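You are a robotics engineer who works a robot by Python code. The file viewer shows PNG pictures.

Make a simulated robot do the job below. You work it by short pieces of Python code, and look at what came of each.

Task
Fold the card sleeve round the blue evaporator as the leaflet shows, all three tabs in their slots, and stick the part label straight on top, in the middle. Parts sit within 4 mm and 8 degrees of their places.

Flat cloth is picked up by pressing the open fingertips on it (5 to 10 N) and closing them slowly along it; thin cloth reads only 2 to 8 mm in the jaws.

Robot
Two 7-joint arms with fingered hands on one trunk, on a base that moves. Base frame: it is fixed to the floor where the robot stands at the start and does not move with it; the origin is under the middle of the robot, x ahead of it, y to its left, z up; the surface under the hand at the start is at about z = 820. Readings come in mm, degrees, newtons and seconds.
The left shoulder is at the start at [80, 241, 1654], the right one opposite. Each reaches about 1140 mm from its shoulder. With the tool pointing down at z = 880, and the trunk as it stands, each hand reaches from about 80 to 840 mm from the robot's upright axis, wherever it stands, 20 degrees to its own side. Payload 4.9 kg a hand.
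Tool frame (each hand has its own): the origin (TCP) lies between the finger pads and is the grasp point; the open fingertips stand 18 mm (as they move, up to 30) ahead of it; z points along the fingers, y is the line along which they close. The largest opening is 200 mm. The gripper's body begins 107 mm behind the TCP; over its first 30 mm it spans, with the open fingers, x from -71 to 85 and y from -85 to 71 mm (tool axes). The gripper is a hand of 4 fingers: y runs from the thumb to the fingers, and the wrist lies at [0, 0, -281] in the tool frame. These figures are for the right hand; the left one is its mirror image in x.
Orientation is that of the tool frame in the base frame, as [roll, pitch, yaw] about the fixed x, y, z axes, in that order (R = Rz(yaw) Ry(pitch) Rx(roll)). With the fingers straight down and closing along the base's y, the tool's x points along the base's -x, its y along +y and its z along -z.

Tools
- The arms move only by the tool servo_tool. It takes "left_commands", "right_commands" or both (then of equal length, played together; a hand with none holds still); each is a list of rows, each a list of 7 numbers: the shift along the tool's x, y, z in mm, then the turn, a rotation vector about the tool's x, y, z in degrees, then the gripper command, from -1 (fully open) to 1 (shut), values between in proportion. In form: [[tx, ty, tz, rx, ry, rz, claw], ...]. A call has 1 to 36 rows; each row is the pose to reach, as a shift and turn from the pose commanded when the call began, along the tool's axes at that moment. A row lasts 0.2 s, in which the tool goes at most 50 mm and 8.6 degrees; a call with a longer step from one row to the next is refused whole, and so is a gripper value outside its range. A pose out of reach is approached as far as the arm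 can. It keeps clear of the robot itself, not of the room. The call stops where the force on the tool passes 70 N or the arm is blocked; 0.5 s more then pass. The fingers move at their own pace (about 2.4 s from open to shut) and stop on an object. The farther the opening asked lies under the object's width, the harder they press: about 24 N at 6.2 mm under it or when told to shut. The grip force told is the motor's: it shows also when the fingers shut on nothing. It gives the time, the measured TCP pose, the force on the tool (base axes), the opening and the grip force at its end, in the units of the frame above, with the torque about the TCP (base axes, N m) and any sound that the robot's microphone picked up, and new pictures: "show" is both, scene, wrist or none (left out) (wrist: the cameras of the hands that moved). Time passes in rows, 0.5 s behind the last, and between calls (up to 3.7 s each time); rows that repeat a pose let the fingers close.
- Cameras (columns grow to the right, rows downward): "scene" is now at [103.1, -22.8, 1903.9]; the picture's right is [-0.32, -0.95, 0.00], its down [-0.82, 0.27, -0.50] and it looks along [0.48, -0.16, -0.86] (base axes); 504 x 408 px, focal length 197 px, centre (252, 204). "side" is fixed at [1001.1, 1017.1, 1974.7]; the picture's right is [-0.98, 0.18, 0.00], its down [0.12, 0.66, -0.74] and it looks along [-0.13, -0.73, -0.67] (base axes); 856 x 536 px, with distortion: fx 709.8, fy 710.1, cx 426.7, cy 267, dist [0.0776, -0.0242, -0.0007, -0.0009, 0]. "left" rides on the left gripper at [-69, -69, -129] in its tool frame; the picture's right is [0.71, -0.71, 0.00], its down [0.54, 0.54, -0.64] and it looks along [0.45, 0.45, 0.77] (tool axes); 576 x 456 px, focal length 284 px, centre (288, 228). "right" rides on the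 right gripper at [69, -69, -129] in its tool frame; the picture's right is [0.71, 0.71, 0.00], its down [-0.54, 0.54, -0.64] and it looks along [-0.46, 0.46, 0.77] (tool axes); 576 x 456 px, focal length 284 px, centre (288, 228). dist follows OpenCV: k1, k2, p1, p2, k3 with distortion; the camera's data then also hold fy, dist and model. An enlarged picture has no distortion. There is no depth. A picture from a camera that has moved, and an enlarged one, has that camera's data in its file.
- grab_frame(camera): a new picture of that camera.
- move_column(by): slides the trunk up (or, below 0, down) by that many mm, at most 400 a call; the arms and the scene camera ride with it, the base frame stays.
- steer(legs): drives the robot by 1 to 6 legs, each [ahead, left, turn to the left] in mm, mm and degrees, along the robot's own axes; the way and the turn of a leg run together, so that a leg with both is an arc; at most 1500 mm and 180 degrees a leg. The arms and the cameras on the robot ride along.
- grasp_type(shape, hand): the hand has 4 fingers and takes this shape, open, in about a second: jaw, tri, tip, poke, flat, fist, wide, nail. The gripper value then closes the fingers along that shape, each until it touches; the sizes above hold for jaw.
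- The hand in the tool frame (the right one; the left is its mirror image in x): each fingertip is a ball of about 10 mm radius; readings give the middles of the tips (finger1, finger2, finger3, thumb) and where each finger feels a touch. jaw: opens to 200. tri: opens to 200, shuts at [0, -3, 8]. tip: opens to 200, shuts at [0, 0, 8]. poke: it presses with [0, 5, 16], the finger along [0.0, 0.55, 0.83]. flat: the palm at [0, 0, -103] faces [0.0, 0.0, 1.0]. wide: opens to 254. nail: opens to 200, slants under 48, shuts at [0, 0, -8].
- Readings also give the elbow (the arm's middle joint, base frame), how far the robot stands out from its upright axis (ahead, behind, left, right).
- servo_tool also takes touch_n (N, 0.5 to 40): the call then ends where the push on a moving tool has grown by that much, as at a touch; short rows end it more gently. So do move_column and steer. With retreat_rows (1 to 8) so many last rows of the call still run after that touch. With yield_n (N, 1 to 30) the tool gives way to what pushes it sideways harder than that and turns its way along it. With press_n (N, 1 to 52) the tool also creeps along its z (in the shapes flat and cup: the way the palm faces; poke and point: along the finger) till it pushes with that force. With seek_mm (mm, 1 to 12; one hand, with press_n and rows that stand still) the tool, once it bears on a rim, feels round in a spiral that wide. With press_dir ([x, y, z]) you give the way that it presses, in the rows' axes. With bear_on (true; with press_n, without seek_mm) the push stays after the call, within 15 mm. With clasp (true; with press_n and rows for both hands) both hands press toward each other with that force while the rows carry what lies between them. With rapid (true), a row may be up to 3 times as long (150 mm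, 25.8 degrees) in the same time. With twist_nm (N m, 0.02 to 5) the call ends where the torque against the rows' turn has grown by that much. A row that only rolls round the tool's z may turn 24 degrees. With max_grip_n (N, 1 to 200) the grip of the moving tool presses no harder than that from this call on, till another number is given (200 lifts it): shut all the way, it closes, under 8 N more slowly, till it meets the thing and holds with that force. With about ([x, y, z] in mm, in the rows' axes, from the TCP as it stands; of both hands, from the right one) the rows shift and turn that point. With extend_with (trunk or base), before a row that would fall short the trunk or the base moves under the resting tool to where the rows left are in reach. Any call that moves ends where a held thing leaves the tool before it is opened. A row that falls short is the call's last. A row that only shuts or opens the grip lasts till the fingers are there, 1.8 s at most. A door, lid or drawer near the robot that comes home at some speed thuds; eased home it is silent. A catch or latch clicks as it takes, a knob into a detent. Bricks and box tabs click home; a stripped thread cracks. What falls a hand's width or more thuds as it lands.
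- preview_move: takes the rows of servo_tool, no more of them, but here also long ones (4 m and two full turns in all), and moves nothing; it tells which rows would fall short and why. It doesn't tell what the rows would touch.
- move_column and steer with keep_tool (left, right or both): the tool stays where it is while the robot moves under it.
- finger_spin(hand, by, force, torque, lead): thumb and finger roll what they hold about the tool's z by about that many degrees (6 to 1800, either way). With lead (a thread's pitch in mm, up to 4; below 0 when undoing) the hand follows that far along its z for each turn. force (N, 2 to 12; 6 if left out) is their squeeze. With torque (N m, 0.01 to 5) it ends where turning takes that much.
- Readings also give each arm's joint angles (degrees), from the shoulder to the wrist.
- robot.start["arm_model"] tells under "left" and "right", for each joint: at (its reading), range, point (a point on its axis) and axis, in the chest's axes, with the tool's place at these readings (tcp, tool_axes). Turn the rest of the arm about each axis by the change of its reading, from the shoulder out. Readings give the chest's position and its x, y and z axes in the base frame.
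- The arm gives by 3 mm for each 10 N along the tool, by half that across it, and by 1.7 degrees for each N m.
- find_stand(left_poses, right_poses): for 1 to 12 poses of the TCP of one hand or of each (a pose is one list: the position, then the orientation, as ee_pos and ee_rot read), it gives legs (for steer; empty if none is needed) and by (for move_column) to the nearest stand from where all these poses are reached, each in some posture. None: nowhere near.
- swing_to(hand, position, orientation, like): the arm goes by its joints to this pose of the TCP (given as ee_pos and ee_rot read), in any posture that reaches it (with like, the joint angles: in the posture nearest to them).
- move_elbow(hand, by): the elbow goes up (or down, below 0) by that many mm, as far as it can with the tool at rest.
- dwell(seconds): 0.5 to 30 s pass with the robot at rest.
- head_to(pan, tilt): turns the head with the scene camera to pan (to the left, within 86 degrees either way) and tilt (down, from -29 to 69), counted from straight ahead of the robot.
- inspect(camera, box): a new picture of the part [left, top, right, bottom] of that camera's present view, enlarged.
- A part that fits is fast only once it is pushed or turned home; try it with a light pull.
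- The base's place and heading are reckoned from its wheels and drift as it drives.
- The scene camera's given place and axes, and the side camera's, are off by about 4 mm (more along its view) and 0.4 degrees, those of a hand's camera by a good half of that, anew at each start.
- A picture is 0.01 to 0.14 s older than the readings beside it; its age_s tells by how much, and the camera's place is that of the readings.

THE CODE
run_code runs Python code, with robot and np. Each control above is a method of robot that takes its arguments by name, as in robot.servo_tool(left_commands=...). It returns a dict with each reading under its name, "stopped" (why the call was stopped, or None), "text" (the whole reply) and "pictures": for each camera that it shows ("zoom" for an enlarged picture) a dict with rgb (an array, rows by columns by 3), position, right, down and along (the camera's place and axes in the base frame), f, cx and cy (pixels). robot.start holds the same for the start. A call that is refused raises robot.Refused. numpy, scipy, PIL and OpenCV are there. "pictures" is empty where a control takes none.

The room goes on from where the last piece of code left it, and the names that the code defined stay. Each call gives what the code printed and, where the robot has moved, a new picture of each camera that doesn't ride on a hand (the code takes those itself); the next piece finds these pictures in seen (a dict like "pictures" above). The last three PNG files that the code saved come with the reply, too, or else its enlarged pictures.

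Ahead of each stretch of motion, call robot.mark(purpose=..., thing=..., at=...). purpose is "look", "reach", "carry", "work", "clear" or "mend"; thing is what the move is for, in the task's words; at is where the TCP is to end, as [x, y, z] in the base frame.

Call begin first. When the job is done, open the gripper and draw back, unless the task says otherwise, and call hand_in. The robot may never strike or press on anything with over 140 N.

Request:
begin()

```text
The code runs in /workdir/runs/start0.
time_s: 0.0
left_ee_pos: [664.4, 534.5, 1111.1]
left_ee_rot: [179.9, -0.1, 179.9]
left_wrist_force: [-0.7, -0.7, -0.2]
left_moment: [0.0, -0.02, -0.01]
left_opening: 199.9
left_grasp_force: 0.0
left_shape: jaw
left_fingertips: [[-109.9, 0.3, 7.5], [-0.3, 110.4, 7.9], [110.0, -0.5, 7.6], [0.1, -109.8, 8.7]]
left_joint angles: [-16.2, 56.2, 83.8, 82.9, -55.6, -91.1, 25.5]
left_elbow: [451.1, 174.0, 1408.2]
right_ee_pos: [644.3, -495.7, 1107.3]
right_ee_rot: [-179.9, -0.1, 179.9]
right_wrist_force: [-0.6, -0.4, -0.2]
right_moment: [-0.03, 0.02, 0.0]
right_opening: 199.9
right_grasp_force: 0.0
right_shape: jaw
right_fingertips: [[108.4, 0.0, 8.6], [0.3, 109.2, 8.0], [-109.3, 0.1, 7.7], [0.1, -110.3, 8.0]]
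right_joint angles: [58.2, 31.4, -48.8, 89.7, 24.6, -109.6, -95.1]
right_elbow: [241.5, -442.1, 1288.0]
trunk travel left (down, up): [-672.0, 168.0]
robot x, y, heading: [-1.0, 0.7, -0.2]
stands out: [787.0, 300.0, 654.0, 617.0]
chest position: [8.3, -2.0, 1653.6]
chest axes: [[1.0, 0.0, -0.0046], [0.0, 1.0, 0.0007], [0.0046, -0.0007, 1.0]]
head pan, tilt: [-18.4, 59.6]
at 0 s; pictures: scene, side
```

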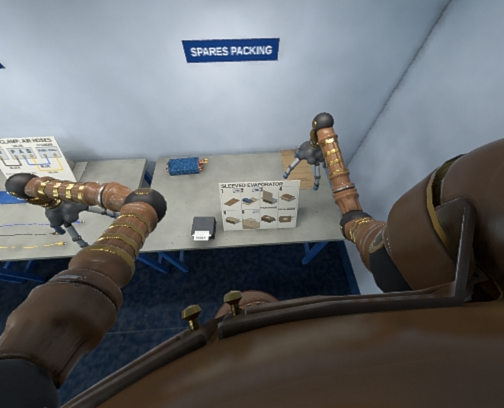

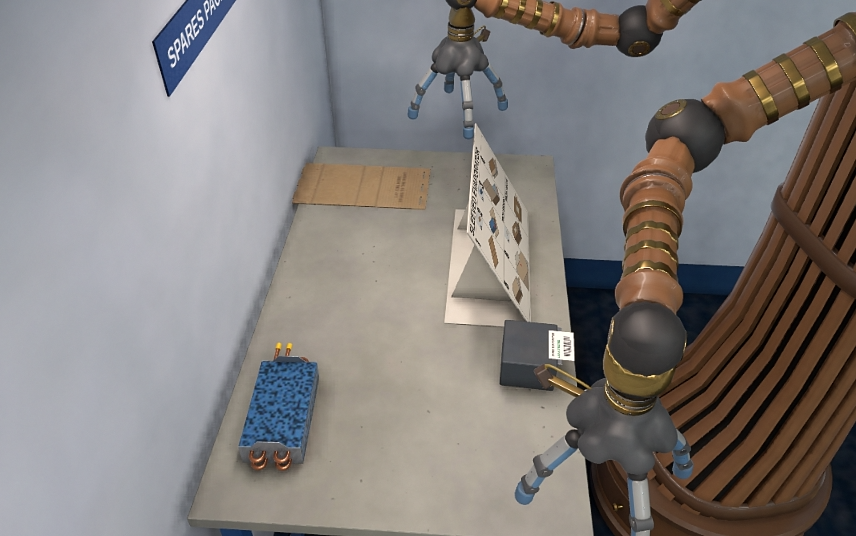

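```python
from PIL import Image
import json
print(robot.start.keys())
for k,v in robot.start.items():
    if k not in('pictures','text'): print(k,v)
for k,v in robot.start['pictures'].items():
    print(k,{a:b for a,b in v.items() if a!='rgb'})
r=robot.inspect(camera='scene',box=[214,170,306,240])
Image.fromarray(r['pictures']['zoom']['rgb']).save('a.png')
print(r['text'])
print({a:b for a,b in r['pictures']['zoom'].items() if a!='rgb'},r['pictures']['zoom']['rgb'].shape)
```

```text
dict_keys(['stopped', 'text', 'time_s', 'left_ee_pos', 'left_ee_rot', 'left_wrist_force', 'left_moment', 'left_opening', 'left_grasp_force', 'left_shape', 'left_fingertips', 'left_joint angles', 'left_elbow', 'right_ee_pos', 'right_ee_rot', 'right_wrist_force', 'right_moment', 'right_opening', 'right_grasp_force', 'right_shape', 'right_fingertips', 'right_joint angles', 'right_elbow', 'trunk travel left (down, up)', 'robot x, y, heading', 'stands out', 'chest position', 'chest axes', 'head pan, tilt', 'pictures', 'arm_model'])
stopped None
time_s 0.0
left_ee_pos [664.4, 534.5, 1111.1]
left_ee_rot [179.9, -0.1, 179.9]
left_wrist_force [-0.7, -0.7, -0.2]
left_moment [0.0, -0.02, -0.01]
left_opening 199.9
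left_grasp_force 0.0
left_shape jaw
left_fingertips [[-109.9, 0.3, 7.5], [-0.3, 110.4, 7.9], [110.0, -0.5, 7.6], [0.1, -109.8, 8.7]]
left_joint angles [-16.2, 56.2, 83.8, 82.9, -55.6, -91.1, 25.5]
left_elbow [451.1, 174.0, 1408.2]
right_ee_pos [644.3, -495.7, 1107.3]
right_ee_rot [-179.9, -0.1, 179.9]
right_wrist_force [-0.6, -0.4, -0.2]
right_moment [-0.03, 0.02, 0.0]
right_opening 199.9
right_grasp_force 0.0
right_shape jaw
right_fingertips [[108.4, 0.0, 8.6], [0.3, 109.2, 8.0], [-109.3, 0.1, 7.7], [0.1, -110.3, 8.0]]
right_joint angles [58.2, 31.4, -48.8, 89.7, 24.6, -109.6, -95.1]
right_elbow [241.5, -442.1, 1288.0]
trunk travel left (down, up) [-672.0, 168.0]
robot x, y, heading [-1.0, 0.7, -0.2]
stands out [787.0, 300.0, 654.0, 617.0]
chest position [8.3, -2.0, 1653.6]
chest axes [[1.0, 0.0, -0.0046], [0.0, 1.0, 0.0007], [0.0046, -0.0007, 1.0]]
head pan, tilt [-18.4, 59.6]
arm_model {'left': {'at': [-16.15, 56.23, 83.78, 82.89, -55.56, -91.07, 25.52], 'range': [[-107.0, 107.0], [-66.0, 124.0], [-147.0, 147.0], [2.0, 147.0], [-164.0, 164.0], [-115.0, 115.0], [-172.0, 172.0]], 'point': [[71.8, 242.2, 110.6], [72.3, 242.2, 0.3], [179.8, 211.1, -73.7], [444.4, 177.4, -242.8], [532.5, 282.2, -263.0], [653.3, 535.5, -256.9], [653.9, 535.5, -326.9]], 'axis': [[-0.0046, 0.0007, 1.0], [-0.2782, -0.9605, -0.0006], [-0.801, 0.2317, 0.5519], [0.4968, -0.2571, 0.8289], [-0.4306, -0.9023, -0.0218], [0.9024, -0.4309, 0.0078], [-0.0083, 0.0006, 1.0]], 'slides': [False, False, False, False, False, False, False], 'tcp': [655.7, 535.4, -537.6], 'tool_axes': [[-1.0, 0.0, -0.0083], [0.0, 1.0, -0.0006], [0.0083, -0.0006, -1.0]]}, 'right': {'at': [58.16, 31.38, -48.75, 89.74, 24.59, -109.64, -95.1], 'range': [[-107.0, 107.0], [-66.0, 124.0], [-147.0, 147.0], [2.0, 147.0], [-164.0, 164.0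], [-115.0, 115.0], [-172.0, 172.0]], 'point': [[71.8, -239.6, 111.0], [72.3, -239.7, 0.7], [109.7, -299.1, -113.7], [235.6, -441.2, -366.0], [370.5, -470.5, -356.0], [633.1, -493.9, -259.5], [633.6, -494.0, -329.5]], 'axis': [[0.0046, -0.0007, -1.0], [-0.8495, -0.5275, -0.0035], [0.2786, -0.4429, -0.8522], [-0.2233, -0.8929, 0.3911], [0.9354, -0.0834, 0.3437], [-0.0889, -0.996, 0.0003], [0.0081, -0.001, -1.0]], 'slides': [False, False, False, False, False, False, False], 'tcp': [635.4, -494.2, -540.2], 'tool_axes': [[-1.0, 0.0, -0.0081], [0.0, 1.0, -0.001], [0.0081, -0.001, -1.0]]}}
scene {'position': array([ 103.1,  -22.8, 1903.9]), 'right': array([-3.157e-01, -9.488e-01,  8.000e-04]), 'down': array([-0.8206,  0.2726, -0.5023]), 'along': array([ 0.4764, -0.1592, -0.8647]), 'f': 196.9, 'cx': 252.0, 'cy': 204.0, 'age_s': 0.041}
right {'position': array([ 576.7, -565.7, 1236.5]), 'right': array([-0.7062,  0.708 ,  0.0013]), 'down': array([0.5439, 0.5413, 0.6412]), 'along': array([ 0.4533,  0.4535, -0.7674]), 'f': 283.5, 'cx': 288.0, 'cy': 228.0, 'age_s': 0.02}
left {'position': array([ 736.6,  463.5, 1240.5]), 'right': array([-0.7065, -0.7077, -0.0014]), 'down': array([-0.5425,  0.5403,  0.6432]), 'along': array([-0.4544,  0.4551, -0.7657]), 'f': 283.5, 'cx': 288.0, 'cy': 228.0, 'age_s': 0.019}
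side {'position': array([1001.1, 1017.1, 1974.7]), 'right': array([-0.9835,  0.181 ,  0.    ]), 'down': array([ 0.1212,  0.6586, -0.7427]), 'along': array([-0.1344, -0.7304, -0.6696]), 'f': 709.8, 'cx': 426.7, 'cy': 267.0, 'fy': 710.1, 'dist': array([ 0.0776, -0.0242, -0.0007, -0.0009,  0.    ]), 'model': 'radial', 'age_s': 0.042}
5.48 times; it has an f, cx and cy of its own
{'position': array([ 103.1,  -22.8, 1903.9]), 'right': array([-3.157e-01, -9.488e-01,  8.000e-04]), 'down': array([-0.8206,  0.2726, -0.5023]), 'along': array([ 0.4764, -0.1592, -0.8647]), 'f': 1078.6, 'cx': 208.2, 'cy': 198.5, 'age_s': 0.041} (408, 504, 3)
at 0 s; pictures: a.png
```

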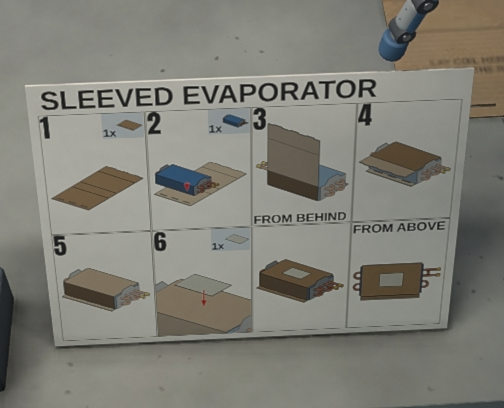

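```python
def zoom(cam,box,name,scale=1):
    r=robot.inspect(camera=cam,box=[int(b) for b in box])
    p=r['pictures']['zoom']
    im=Image.fromarray(p['rgb'])
    if scale!=1: im=im.resize((int(im.width*scale),int(im.height*scale)),Image.LANCZOS)
    im.save(name)
    return p
z1=zoom('scene',[219,186,264,210],'a.png',2)
z2=zoom('scene',[257,184,303,210],'b.png',2)
z3=zoom('scene',[219,206,264,232],'c.png',2)
```

```text
at 0 s; pictures: a.png, b.png, c.png
```

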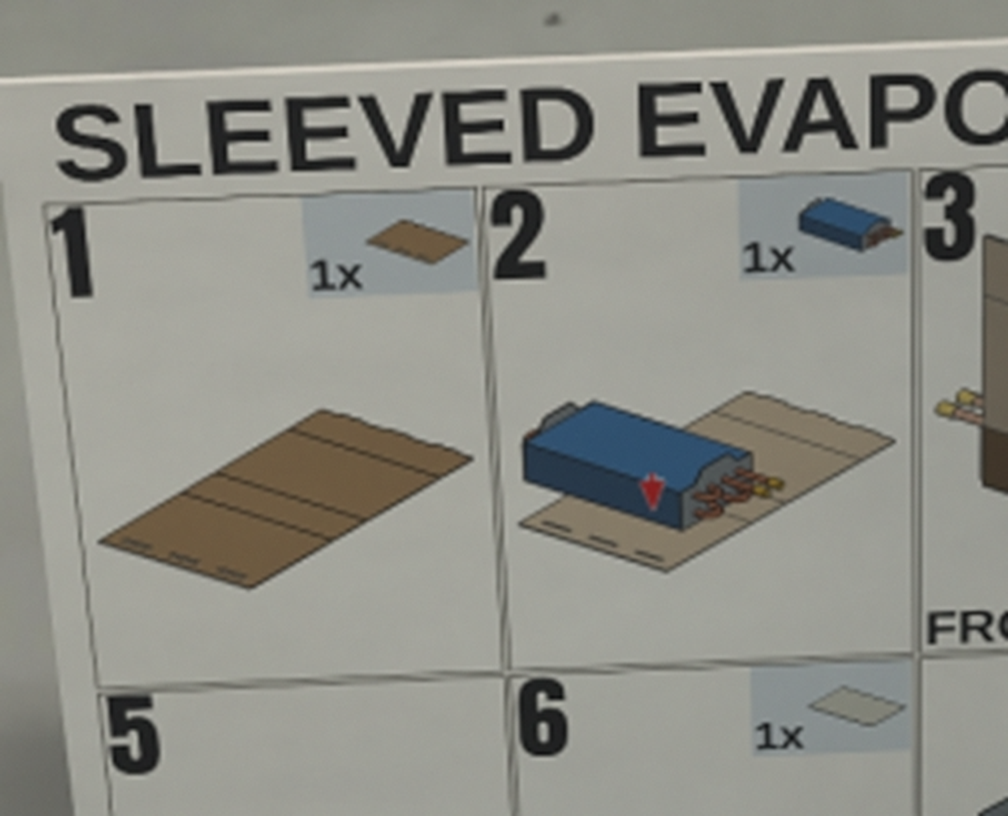

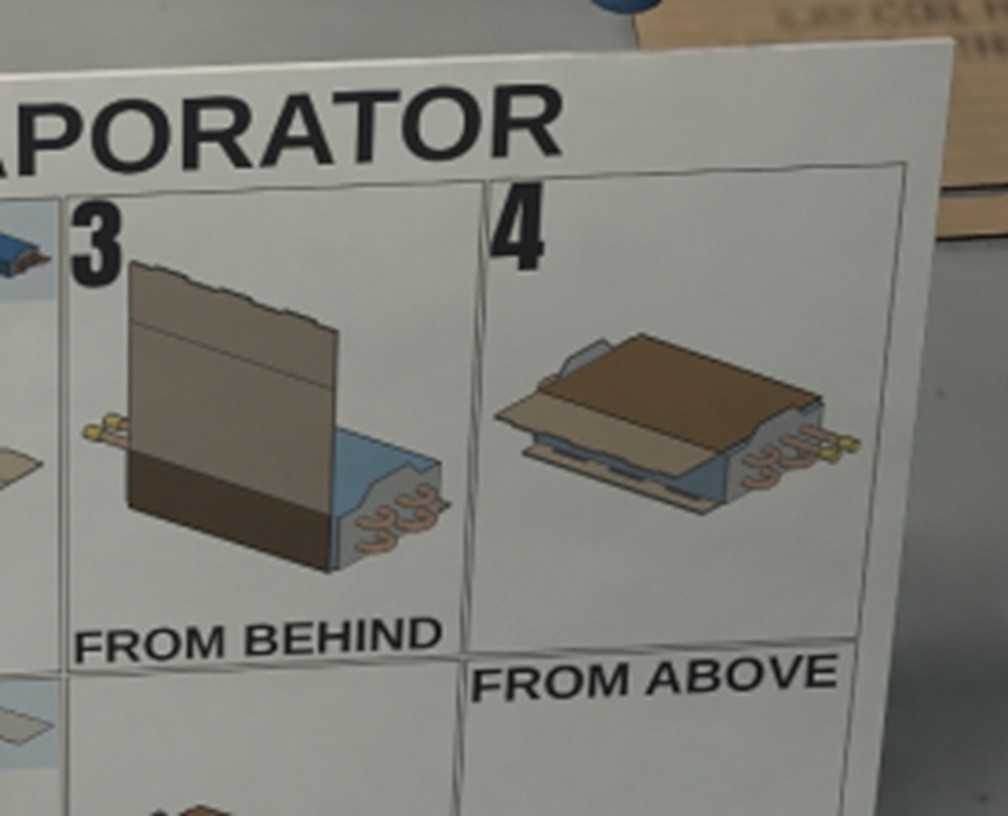

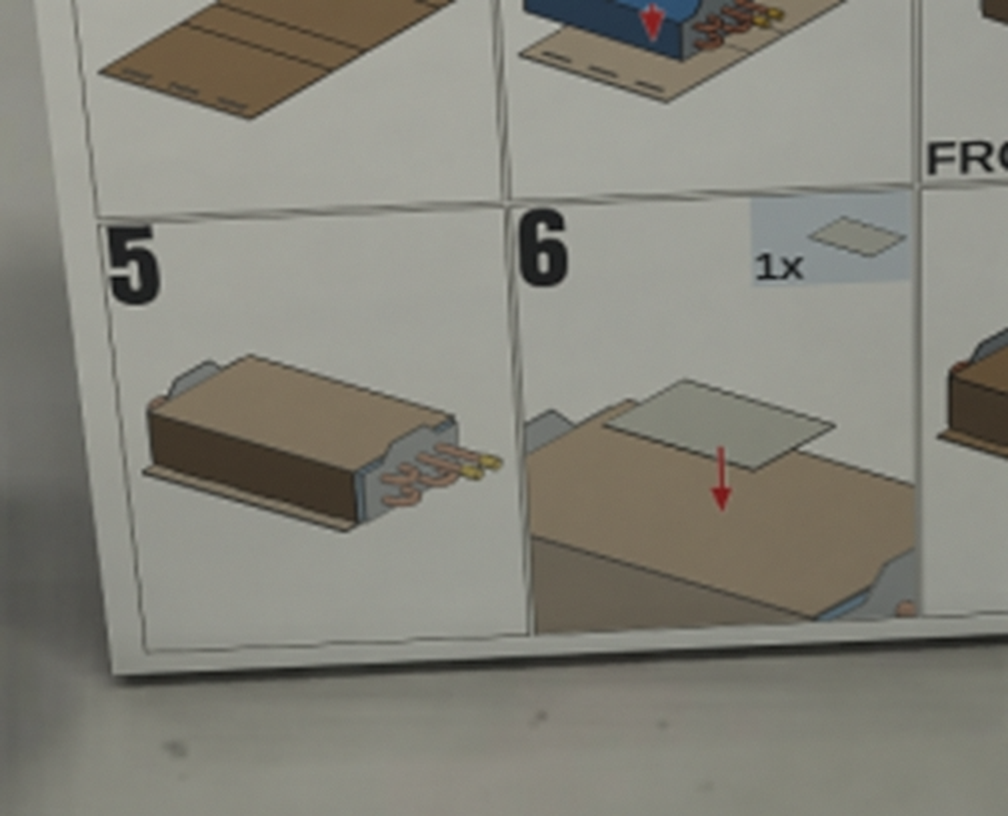

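```python
z4=zoom('scene',[257,204,303,232],'a.png',2)
zs=zoom('side',[285,140,445,240],'b.png',1.5)
ze=zoom('side',[200,335,380,480],'c.png',1.5)
```

```text
at 0 s; pictures: a.png, b.png, c.png
```

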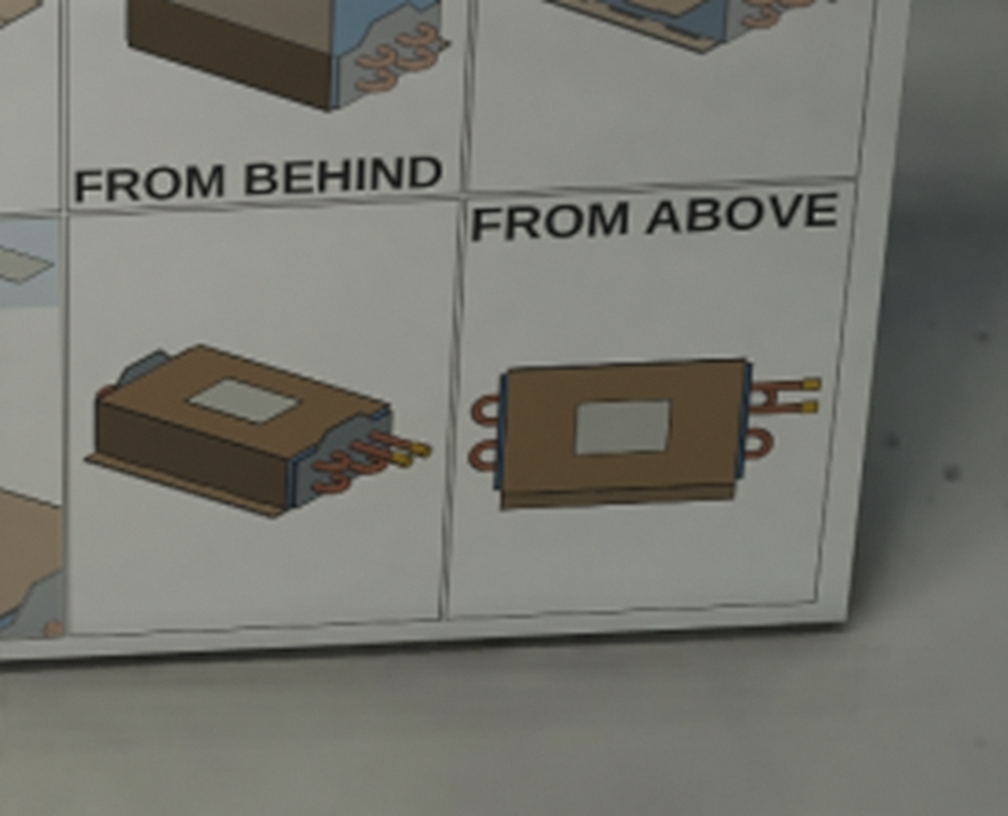

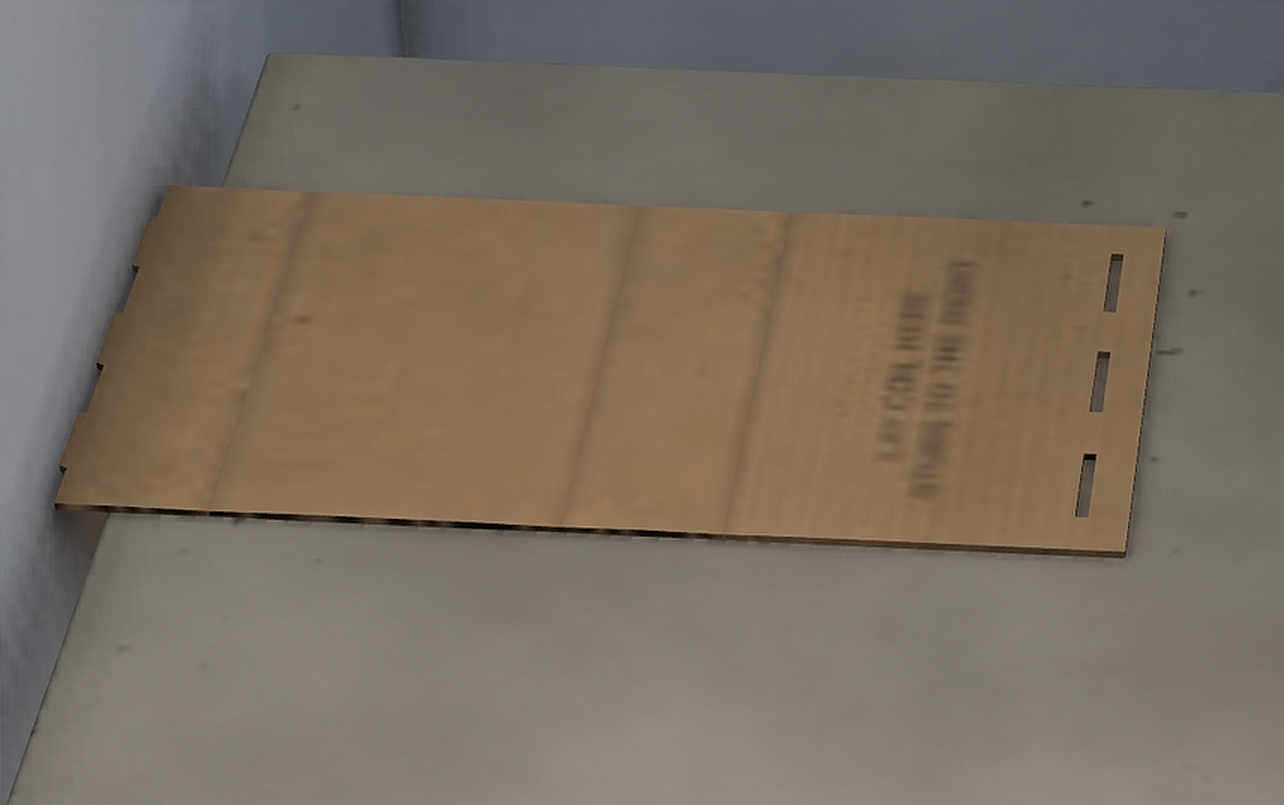

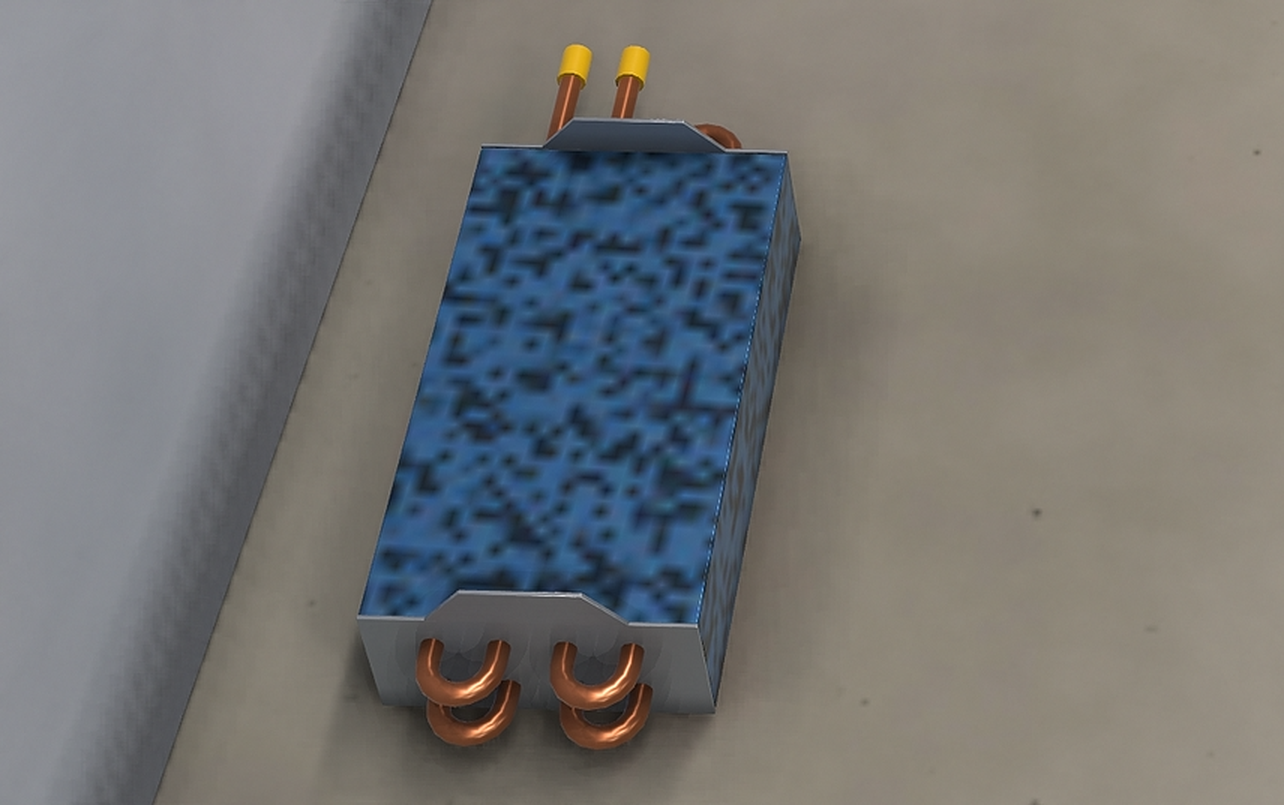

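```python
zd=zoom('side',[485,310,605,400],'a.png',1.5)
for c,n in(('left','b.png'),('right','c.png')):
    r=robot.grab_frame(camera=c)
    p=r['pictures'][c]
    globals()['p0_'+c]=p
    Image.fromarray(p['rgb']).resize((1152,912),Image.LANCZOS).save(n)
```

```text
at 0 s; pictures: a.png, b.png, c.png
```

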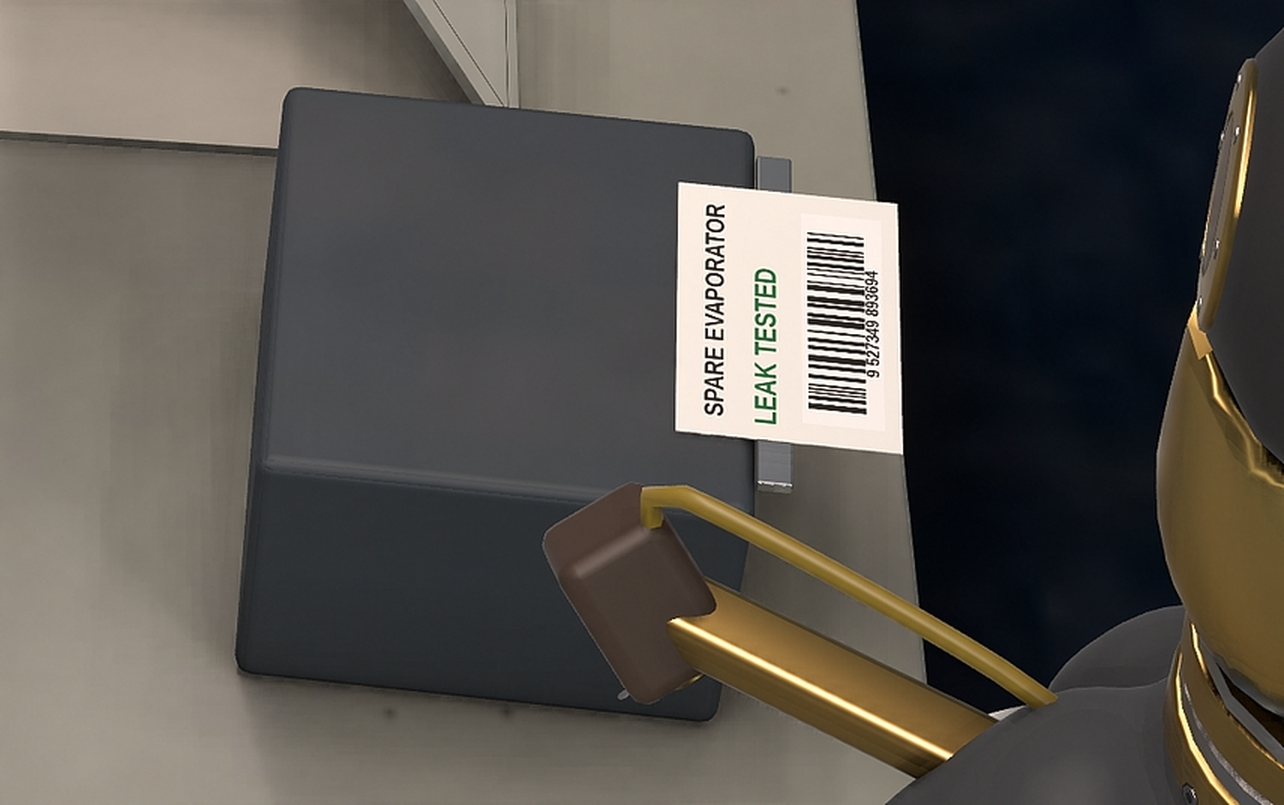

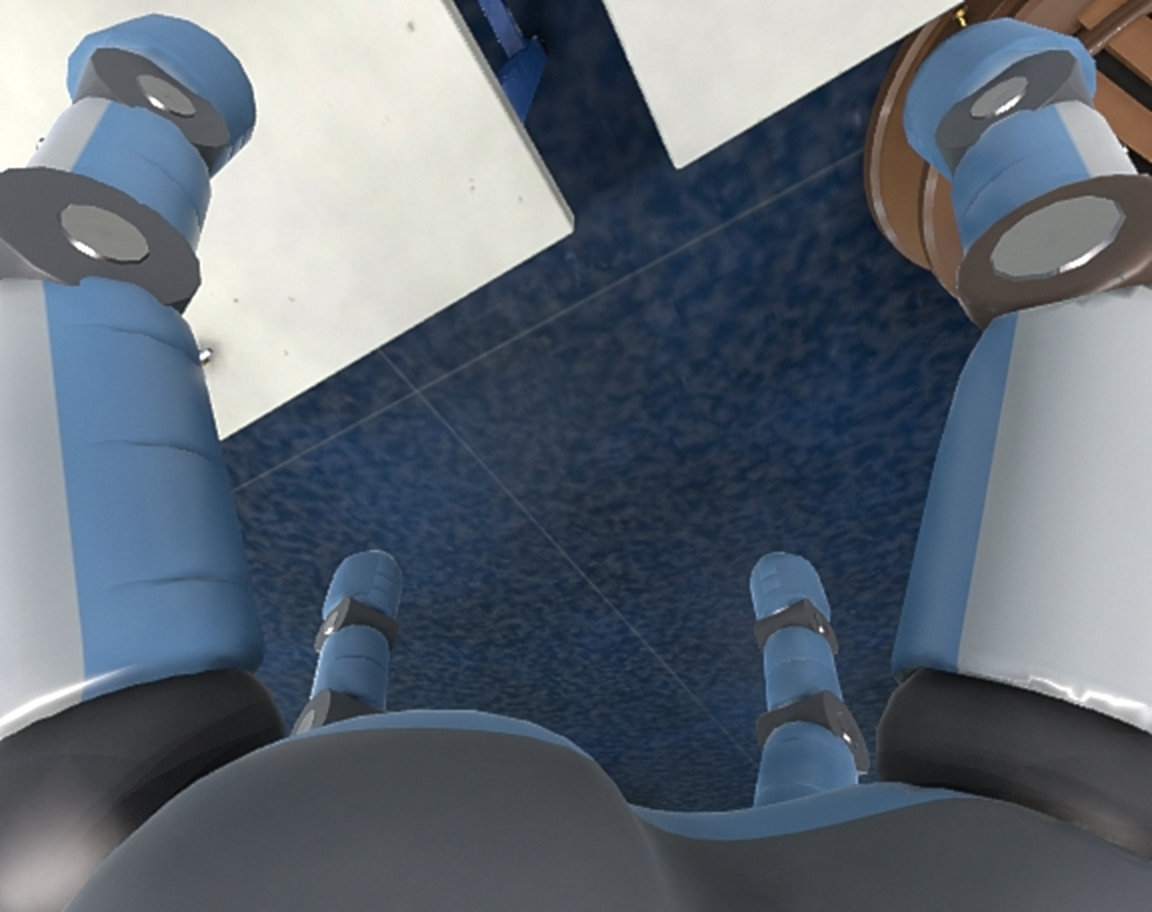

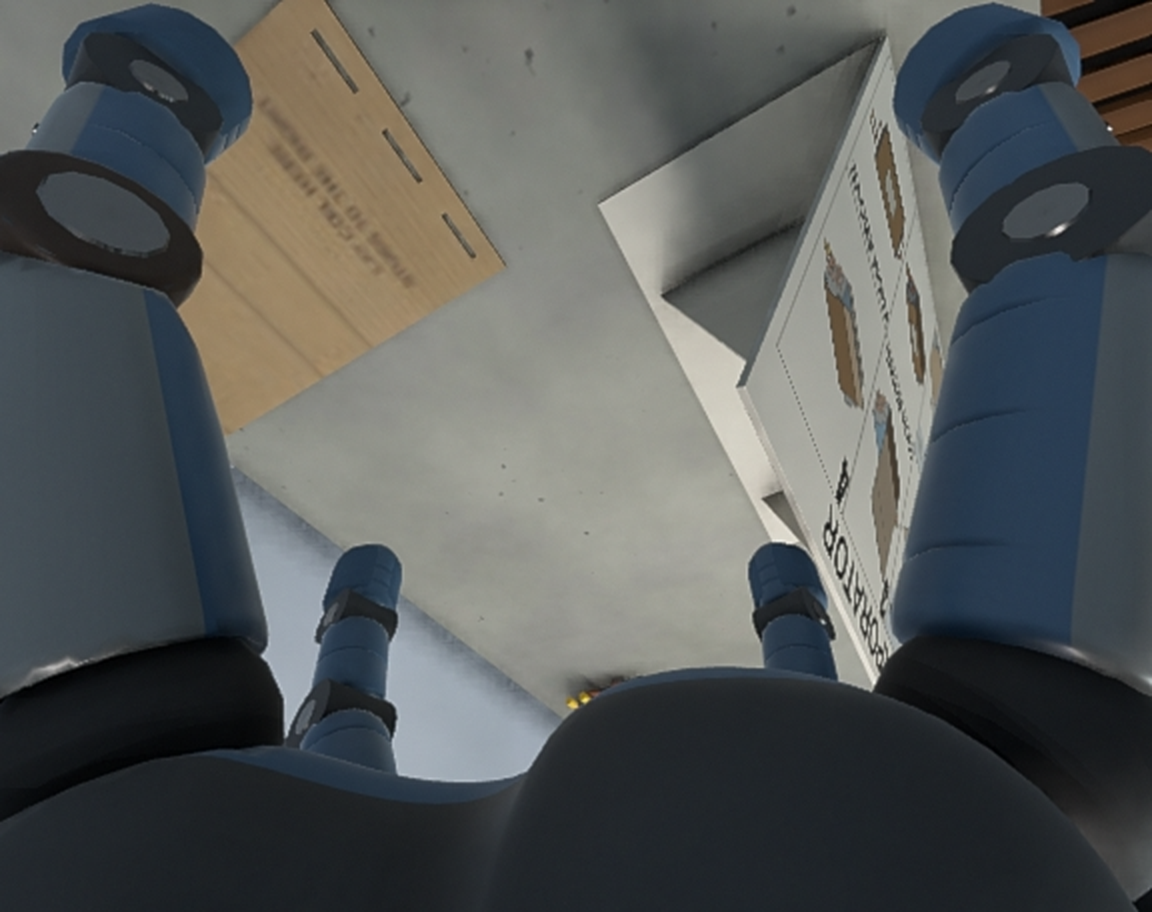

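```python
import cv2
from scipy.spatial.transform import Rotation as Rot
np.set_printoptions(precision=1,suppress=True,linewidth=160)
def ray(p,u,v,s=1):
    # u,v in picture scaled by s
    u=(u+0.5)/s-0.5 if s!=1 else u; v=(v+0.5)/s-0.5 if s!=1 else v
    if 'dist' in p and p.get('dist') is not None and np.any(p['dist']):
        K=np.array([[p['f'],0,p['cx']],[0,p.get('fy',p['f']),p['cy']],[0,0,1]])
        x,y=cv2.undistortPoints(np.array([[[u,v]]],float),K,np.array(p['dist'],float))[0,0]
    else:
        x=(u-p['cx'])/p['f']; y=(v-p['cy'])/p.get('fy',p['f'])
    d=np.array(p['along'])+x*np.array(p['right'])+y*np.array(p['down'])
    return np.array(p['position'],float),d/np.linalg.norm(d)
def onz(p,u,v,z,s=1):
    o,d=ray(p,u,v,s); return o+d*(z-o[2])/d[2]
def proj(p,P,s=1):
    q=np.array(P,float)-p['position']
    x=q@p['right']/(q@p['along']); y=q@p['down']/(q@p['along'])
    if 'dist' in p and p.get('dist') is not None and np.any(p['dist']):
        k1,k2,p1,p2,k3=p['dist']; r2=x*x+y*y; g=1+k1*r2+k2*r2*r2+k3*r2**3
        x,y=x*g+2*p1*x*y+p2*(r2+2*x*x), y*g+p1*(r2+2*y*y)+2*p2*x*y
    u=p['cx']+p['f']*x; v=p['cy']+p.get('fy',p['f'])*y
    return np.array([(u+0.5)*s-0.5,(v+0.5)*s-0.5])
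def tri(*rays):
    A=np.zeros((3,3));b=np.zeros(3)
    for o,d in rays:
        M=np.eye(3)-np.outer(d,d);A+=M;b+=M@o
    X=np.linalg.solve(A,b)
    return X,[round(float(np.linalg.norm(np.cross(X-o,d))),1) for o,d in rays]
print('sleeve')
for n,(u,v) in dict(nearR=(1166,228),nearL=(1126,553),farR=(168,186),farL=(56,505),c1R=(793,213),c1L=(724,533),c2R=(640,206),c2L=(565,525),c3R=(310,193),c3L=(210,511),s1a=(1117,254),s1b=(1110,312),s2a=(1104,352),s2b=(1096,412),s3a=(1090,454),s3b=(1082,517)).items():
    print(n,onz(zs,u,v,823,1.5))
print('table',onz(zs,268,54,820,1.5),onz(zs,108,513,820,1.5),onz(zs,8,800,820,1.5))
side=robot.start['pictures']['side'];scene=robot.start['pictures']['scene']
for u,v in[(189,520),(318,147),(554,156),(590,530),(445,322),(455,210),(531,325)]: print((u,v),onz(side,u,v,820))
print(tri(ray(zs,1126,553,1.5),ray(p0_right,507,266,2)))
print('evap bottom',onz(ze,716,713,820,1.5),onz(ze,385,705,820,1.5),onz(ze,801,238,820,1.5))
for h in (45,50,55,60): print(h,[onz(ze,u,v,820+h,1.5) for u,v in[(698,626),(358,617),(787,153),(482,146)]])
```

```text
sleeve
nearR [ 683.5 -651.1  823. ]
nearL [ 731.6 -467.   823. ]
farR [1031.  -742.1  823. ]
farL [1078.7 -557.7  823. ]
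c1R [ 812.7 -684.5  823. ]
c1L [ 861.  -501.9  823. ]
c2R [ 865.8 -698.8  823. ]
c2L [ 912.5 -515.9  823. ]
c3R [ 981.2 -728.4  823. ]
c3L [1028.3 -545.   823. ]
s1a [ 703.5 -638.3  823. ]
s1b [ 712.3 -603.8  823. ]
s2a [ 718.6 -580.6  823. ]
s2b [ 727.5 -546.6  823. ]
s3a [ 733.7 -523.3  823. ]
s3b [ 742.5 -489.   823. ]
table [ 989.6 -827.9  820. ] [1062.  -554.1  820. ] [1100.4 -408.9  820. ]
(189, 520) [1288.9  322.9  820. ]
(318, 147) [ 990.7 -824.7  820. ]
(554, 156) [ 315.5 -651.5  820. ]
(590, 530) [616.3 467.2 820. ]
(445, 322) [762.3 -54.4 820. ]
(455, 210) [ 654.1 -451.8  820. ]
(531, 325) [576. -11. 820.]
(array([ 730., -485.,  810.]), [1.7, 1.7])
evap bottom [1091.4  249.8  820. ] [1199.9  226.7  820. ] [1049.3   52.4  820. ]
45 [array([1091.9,  245.9,  865. ]), array([1201.1,  222.3,  865. ]), array([1049.6,   49.5,  865. ]), array([1158.8,   26. ,  865. ])]
50 [array([1091.5,  249.4,  870. ]), array([1200.2,  225.9,  870. ]), array([1049.4,   53.8,  870. ]), array([1158.1,   30.5,  870. ])]
55 [array([1091.1,  252.8,  875. ]), array([1199.3,  229.5,  875. ]), array([1049.2,   58.2,  875. ]), array([1157.3,   34.9,  875. ])]
60 [array([1090.6,  256.3,  880. ]), array([1198.4,  233.1,  880. ]), array([1048.9,   62.5,  880. ]), array([1156.6,   39.4,  880. ])]
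at 0 s; pictures: none, as the robot has not moved
```

```python
ze2=zoom('scene',[160,145,216,190],'a.png',2)
zd2=zoom('scene',[180,208,228,248],'b.png',2)
zs2=zoom('scene',[270,135,340,200],'c.png',2)
```

```text
at 0 s; pictures: a.png, b.png, c.png
```

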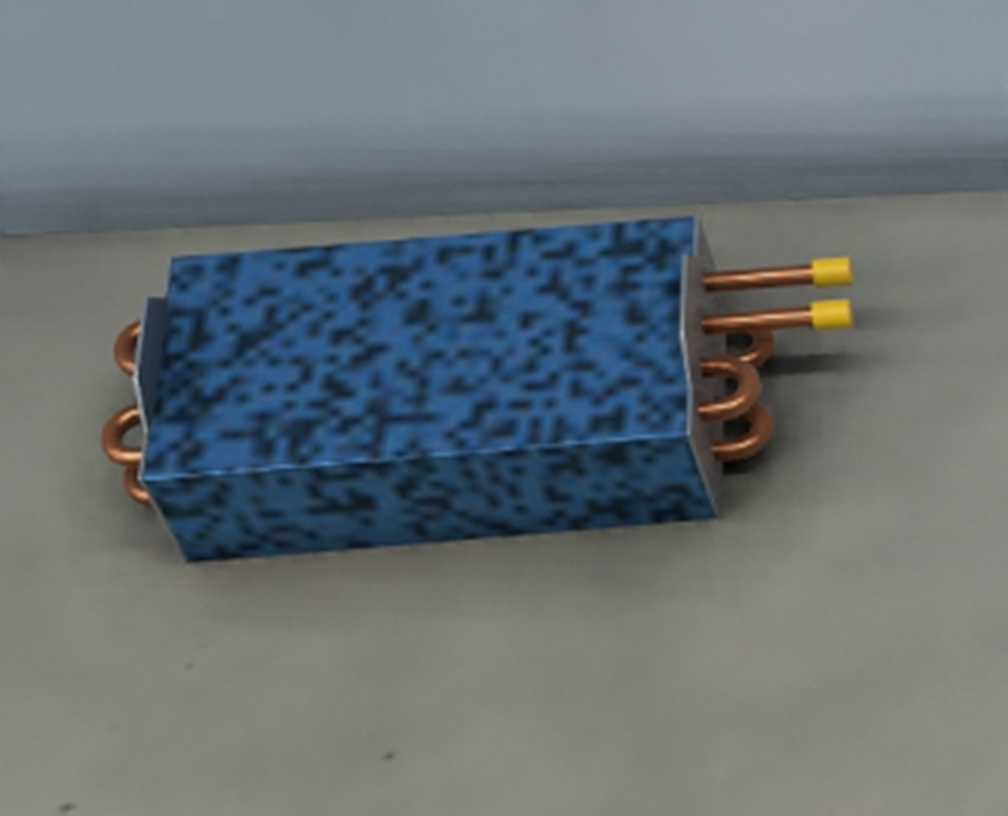

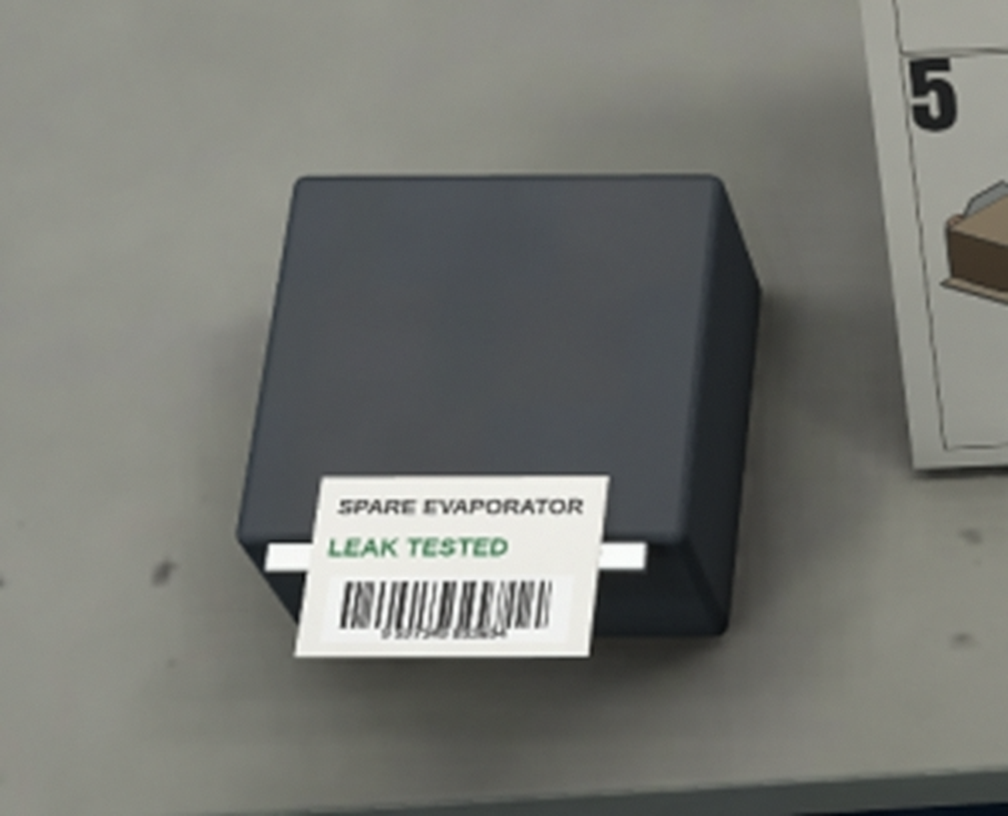

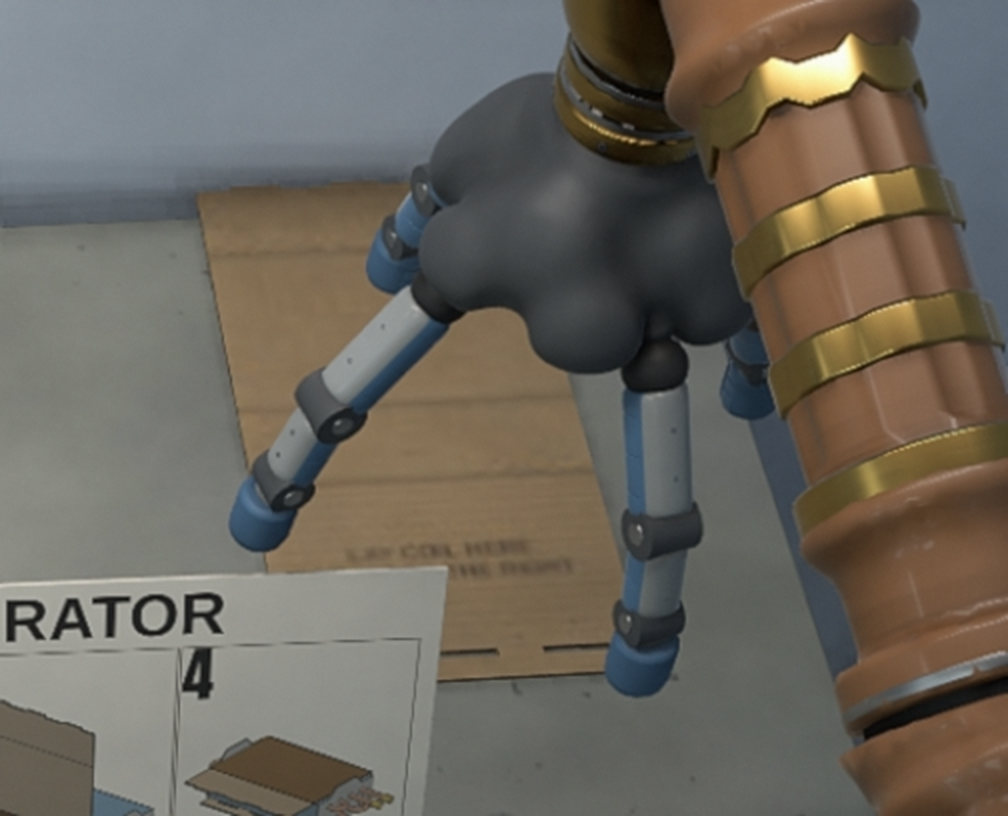

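```python
print('evap top')
ET=[]
for a,b in [((698,626),(143,480)),((358,617),(171,257)),((787,153),(689,434)),((482,146),(696,217))]:
    t=tri(ray(ze,*a,1.5),ray(ze2,*b,2));ET.append(t[0]);print(t)
print('evap bottom',tri(ray(ze,716,713,1.5),ray(ze2,187,562,2)),tri(ray(ze,801,238,1.5),ray(ze2,718,517,2)))
print('ear',tri(ray(ze,458,591,1.5),ray(ze2,148,298,2)),tri(ray(ze,574,119,1.5),ray(ze2,686,256,2)),tri(ray(ze,685,122,1.5),ray(ze2,681,340,2)))
print('stub',tri(ray(ze,576,48,1.5),ray(ze2,850,270,2)))
print('label')
for a,b in [((679,182),(609,476)),((676,431),(322,477)),((897,204),(589,656)),((903,454),(295,657))]:
    print(tri(ray(zd,*a,1.5),ray(zd2,*b,2)))
print('bar',tri(ray(zd,791,159,1.5),ray(zd2,644,569,2)),tri(ray(zd,791,484,1.5),ray(zd2,265,570,2)))
print('disp',tri(ray(zd,290,90,1.5),ray(zd2,716,179,2)),tri(ray(zd,750,133,1.5),ray(zd2,686,540,2)))
print('sleeve farL',tri(ray(zs,56,505,1.5),ray(zs2,197,194,2)))
print('leaflet top R',tri(ray(side,475,124),ray(zs2,447,567,2)),tri(ray(p0_right,738,385,2),ray(zs2,447,567,2)))
print('leaflet top L',tri(ray(side,467,232),ray(scene,218.5,185)))
for z in (810,815,820):
  print(z,'nearL',onz(zs,1126,553,z+3,1.5),onz(p0_right,507,266,z+3,2),'farL',onz(zs,56,505,z+3,1.5),onz(zs2,197,194,z+3,2))
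zw=zoom('side',[150,100,480,330],'a.png',1.5)
zw2=zoom('scene',[130,100,400,300],'b.png',2)
```

```text
evap top
(array([1092.9,  244.8,  865.5]), [1.6, 1.6])
(array([1201.9,  221.7,  866.2]), [1.5, 1.5])
(array([1050.9,   47. ,  864.6]), [2.0, 2.0])
(array([1160. ,   23.7,  864.4]), [1.6, 1.6])
evap bottom (array([1092.9,  245.9,  816.6]), [1.8, 1.8]) (array([1050.6,   47.1,  816. ]), [1.8, 1.8])
ear (array([1167.3,  228.7,  881.6]), [1.4, 1.4]) (array([1124.9,   30.5,  880. ]), [1.9, 1.9]) (array([1084.9,   39.8,  879.5]), [1.0, 1.0])
stub (array([1125.6,  -28.5,  852.7]), [1.0, 1.0])
label
(array([570.2,  70.5, 889.4]), [1.3, 1.3])
(array([594.2, 143.9, 890.2]), [1.1, 1.1])
(array([522.4,  86.2, 888.9]), [1.0, 1.0])
(array([546.3, 159.5, 890. ]), [0.7, 0.7])
bar (array([541.8,  67.3, 888.2]), [1.2, 1.2]) (array([573.3, 162.9, 889.4]), [0.6, 0.6])
disp (array([650.3,  23.1, 886.6]), [1.2, 1.2]) (array([547.5,  55.1, 885.4]), [1.3, 1.3])
sleeve farL (array([1081. , -576.6,  812.1]), [2.8, 2.8])
leaflet top R (array([ 612.9, -458. , 1075.4]), [4.1, 4.1]) (array([ 611.3, -458.2, 1082.1]), [1.2, 1.2])
leaflet top L (array([ 722. ,  -48.2, 1076.9]), [1.7, 1.7])
810 nearL [ 729.3 -479.9  813. ] [ 730.6 -486.1  813. ] farL [1079.4 -571.3  813. ] [1083.3 -578.5  813. ]
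815 nearL [ 730.4 -473.4  818. ] [ 728.7 -487.   818. ] farL [1079.1 -564.5  818. ] [1078.8 -576.   818. ]
820 nearL [ 731.6 -467.   823. ] [ 726.9 -487.9  823. ] farL [1078.7 -557.7  823. ] [1074.3 -573.4  823. ]
at 0 s; pictures: a.png, b.png
```

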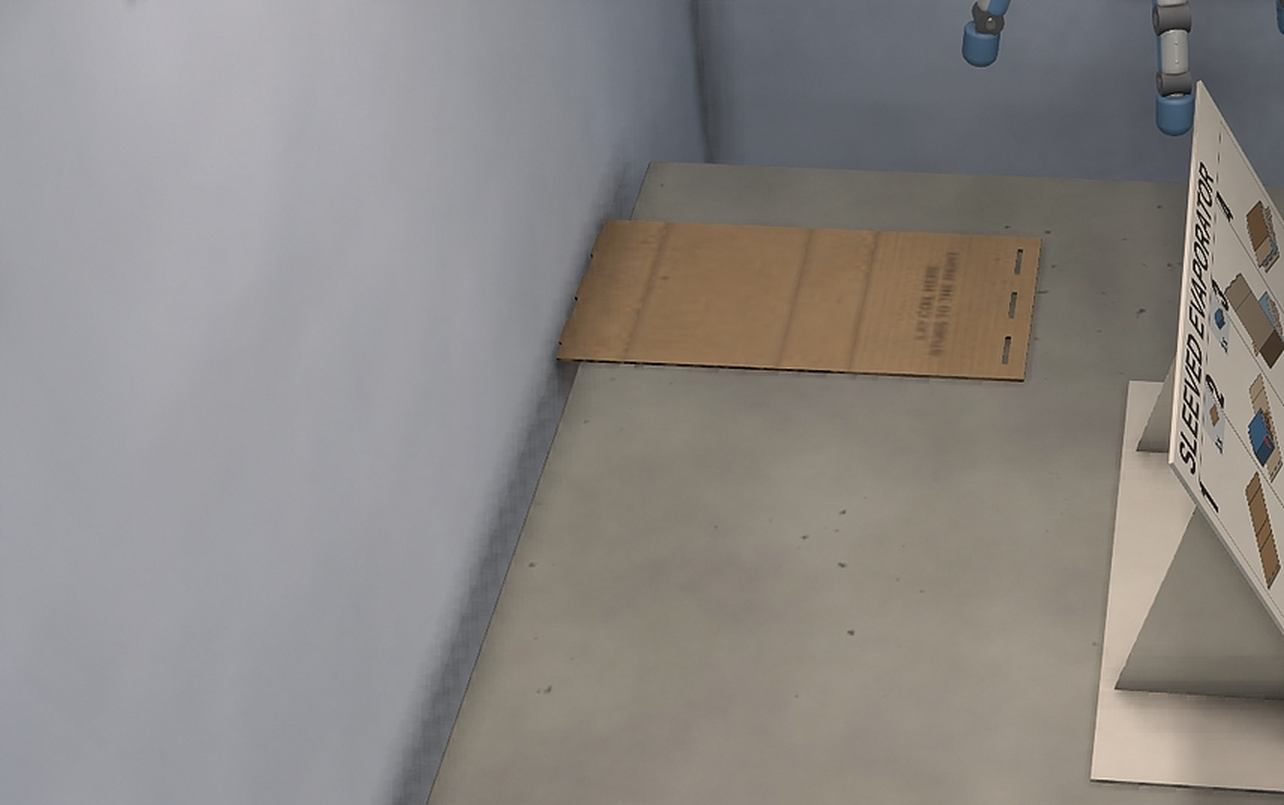

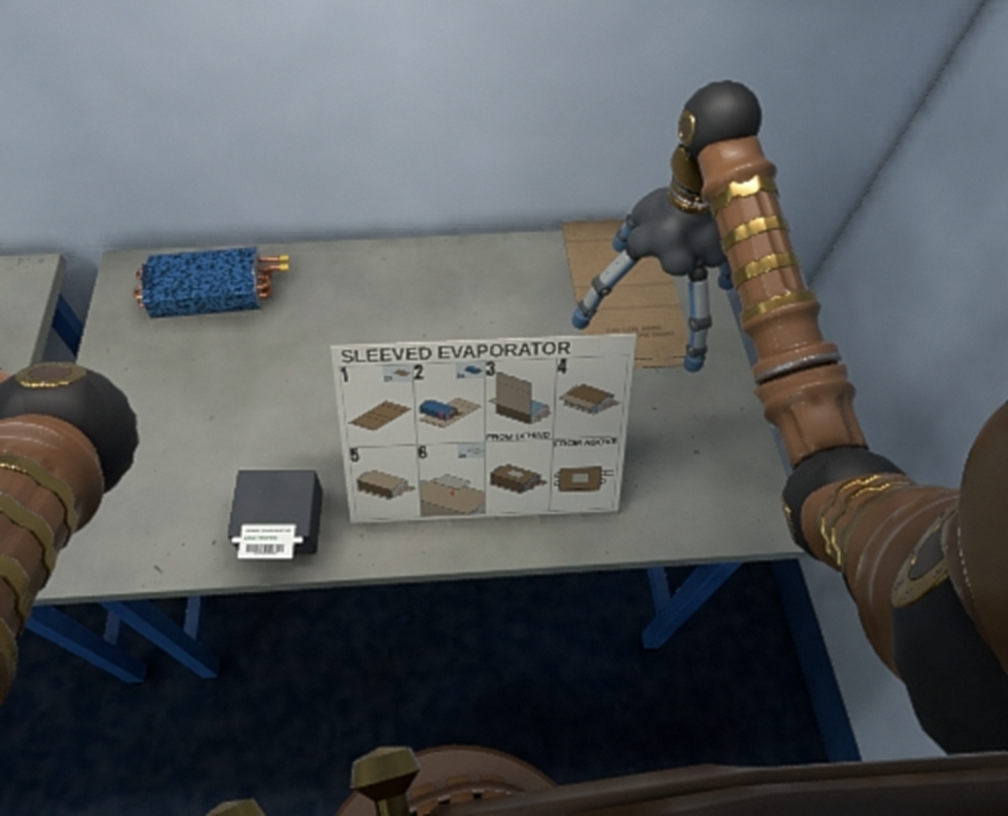

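```python
za=zoom('side',[140,0,260,110],'a.png',1)
zb=zoom('scene',[170,20,290,80],'b.png',2)
zc=zoom('side',[530,130,800,330],'c.png',1.5)
```

```text
at 0 s; pictures: a.png, b.png, c.png
```

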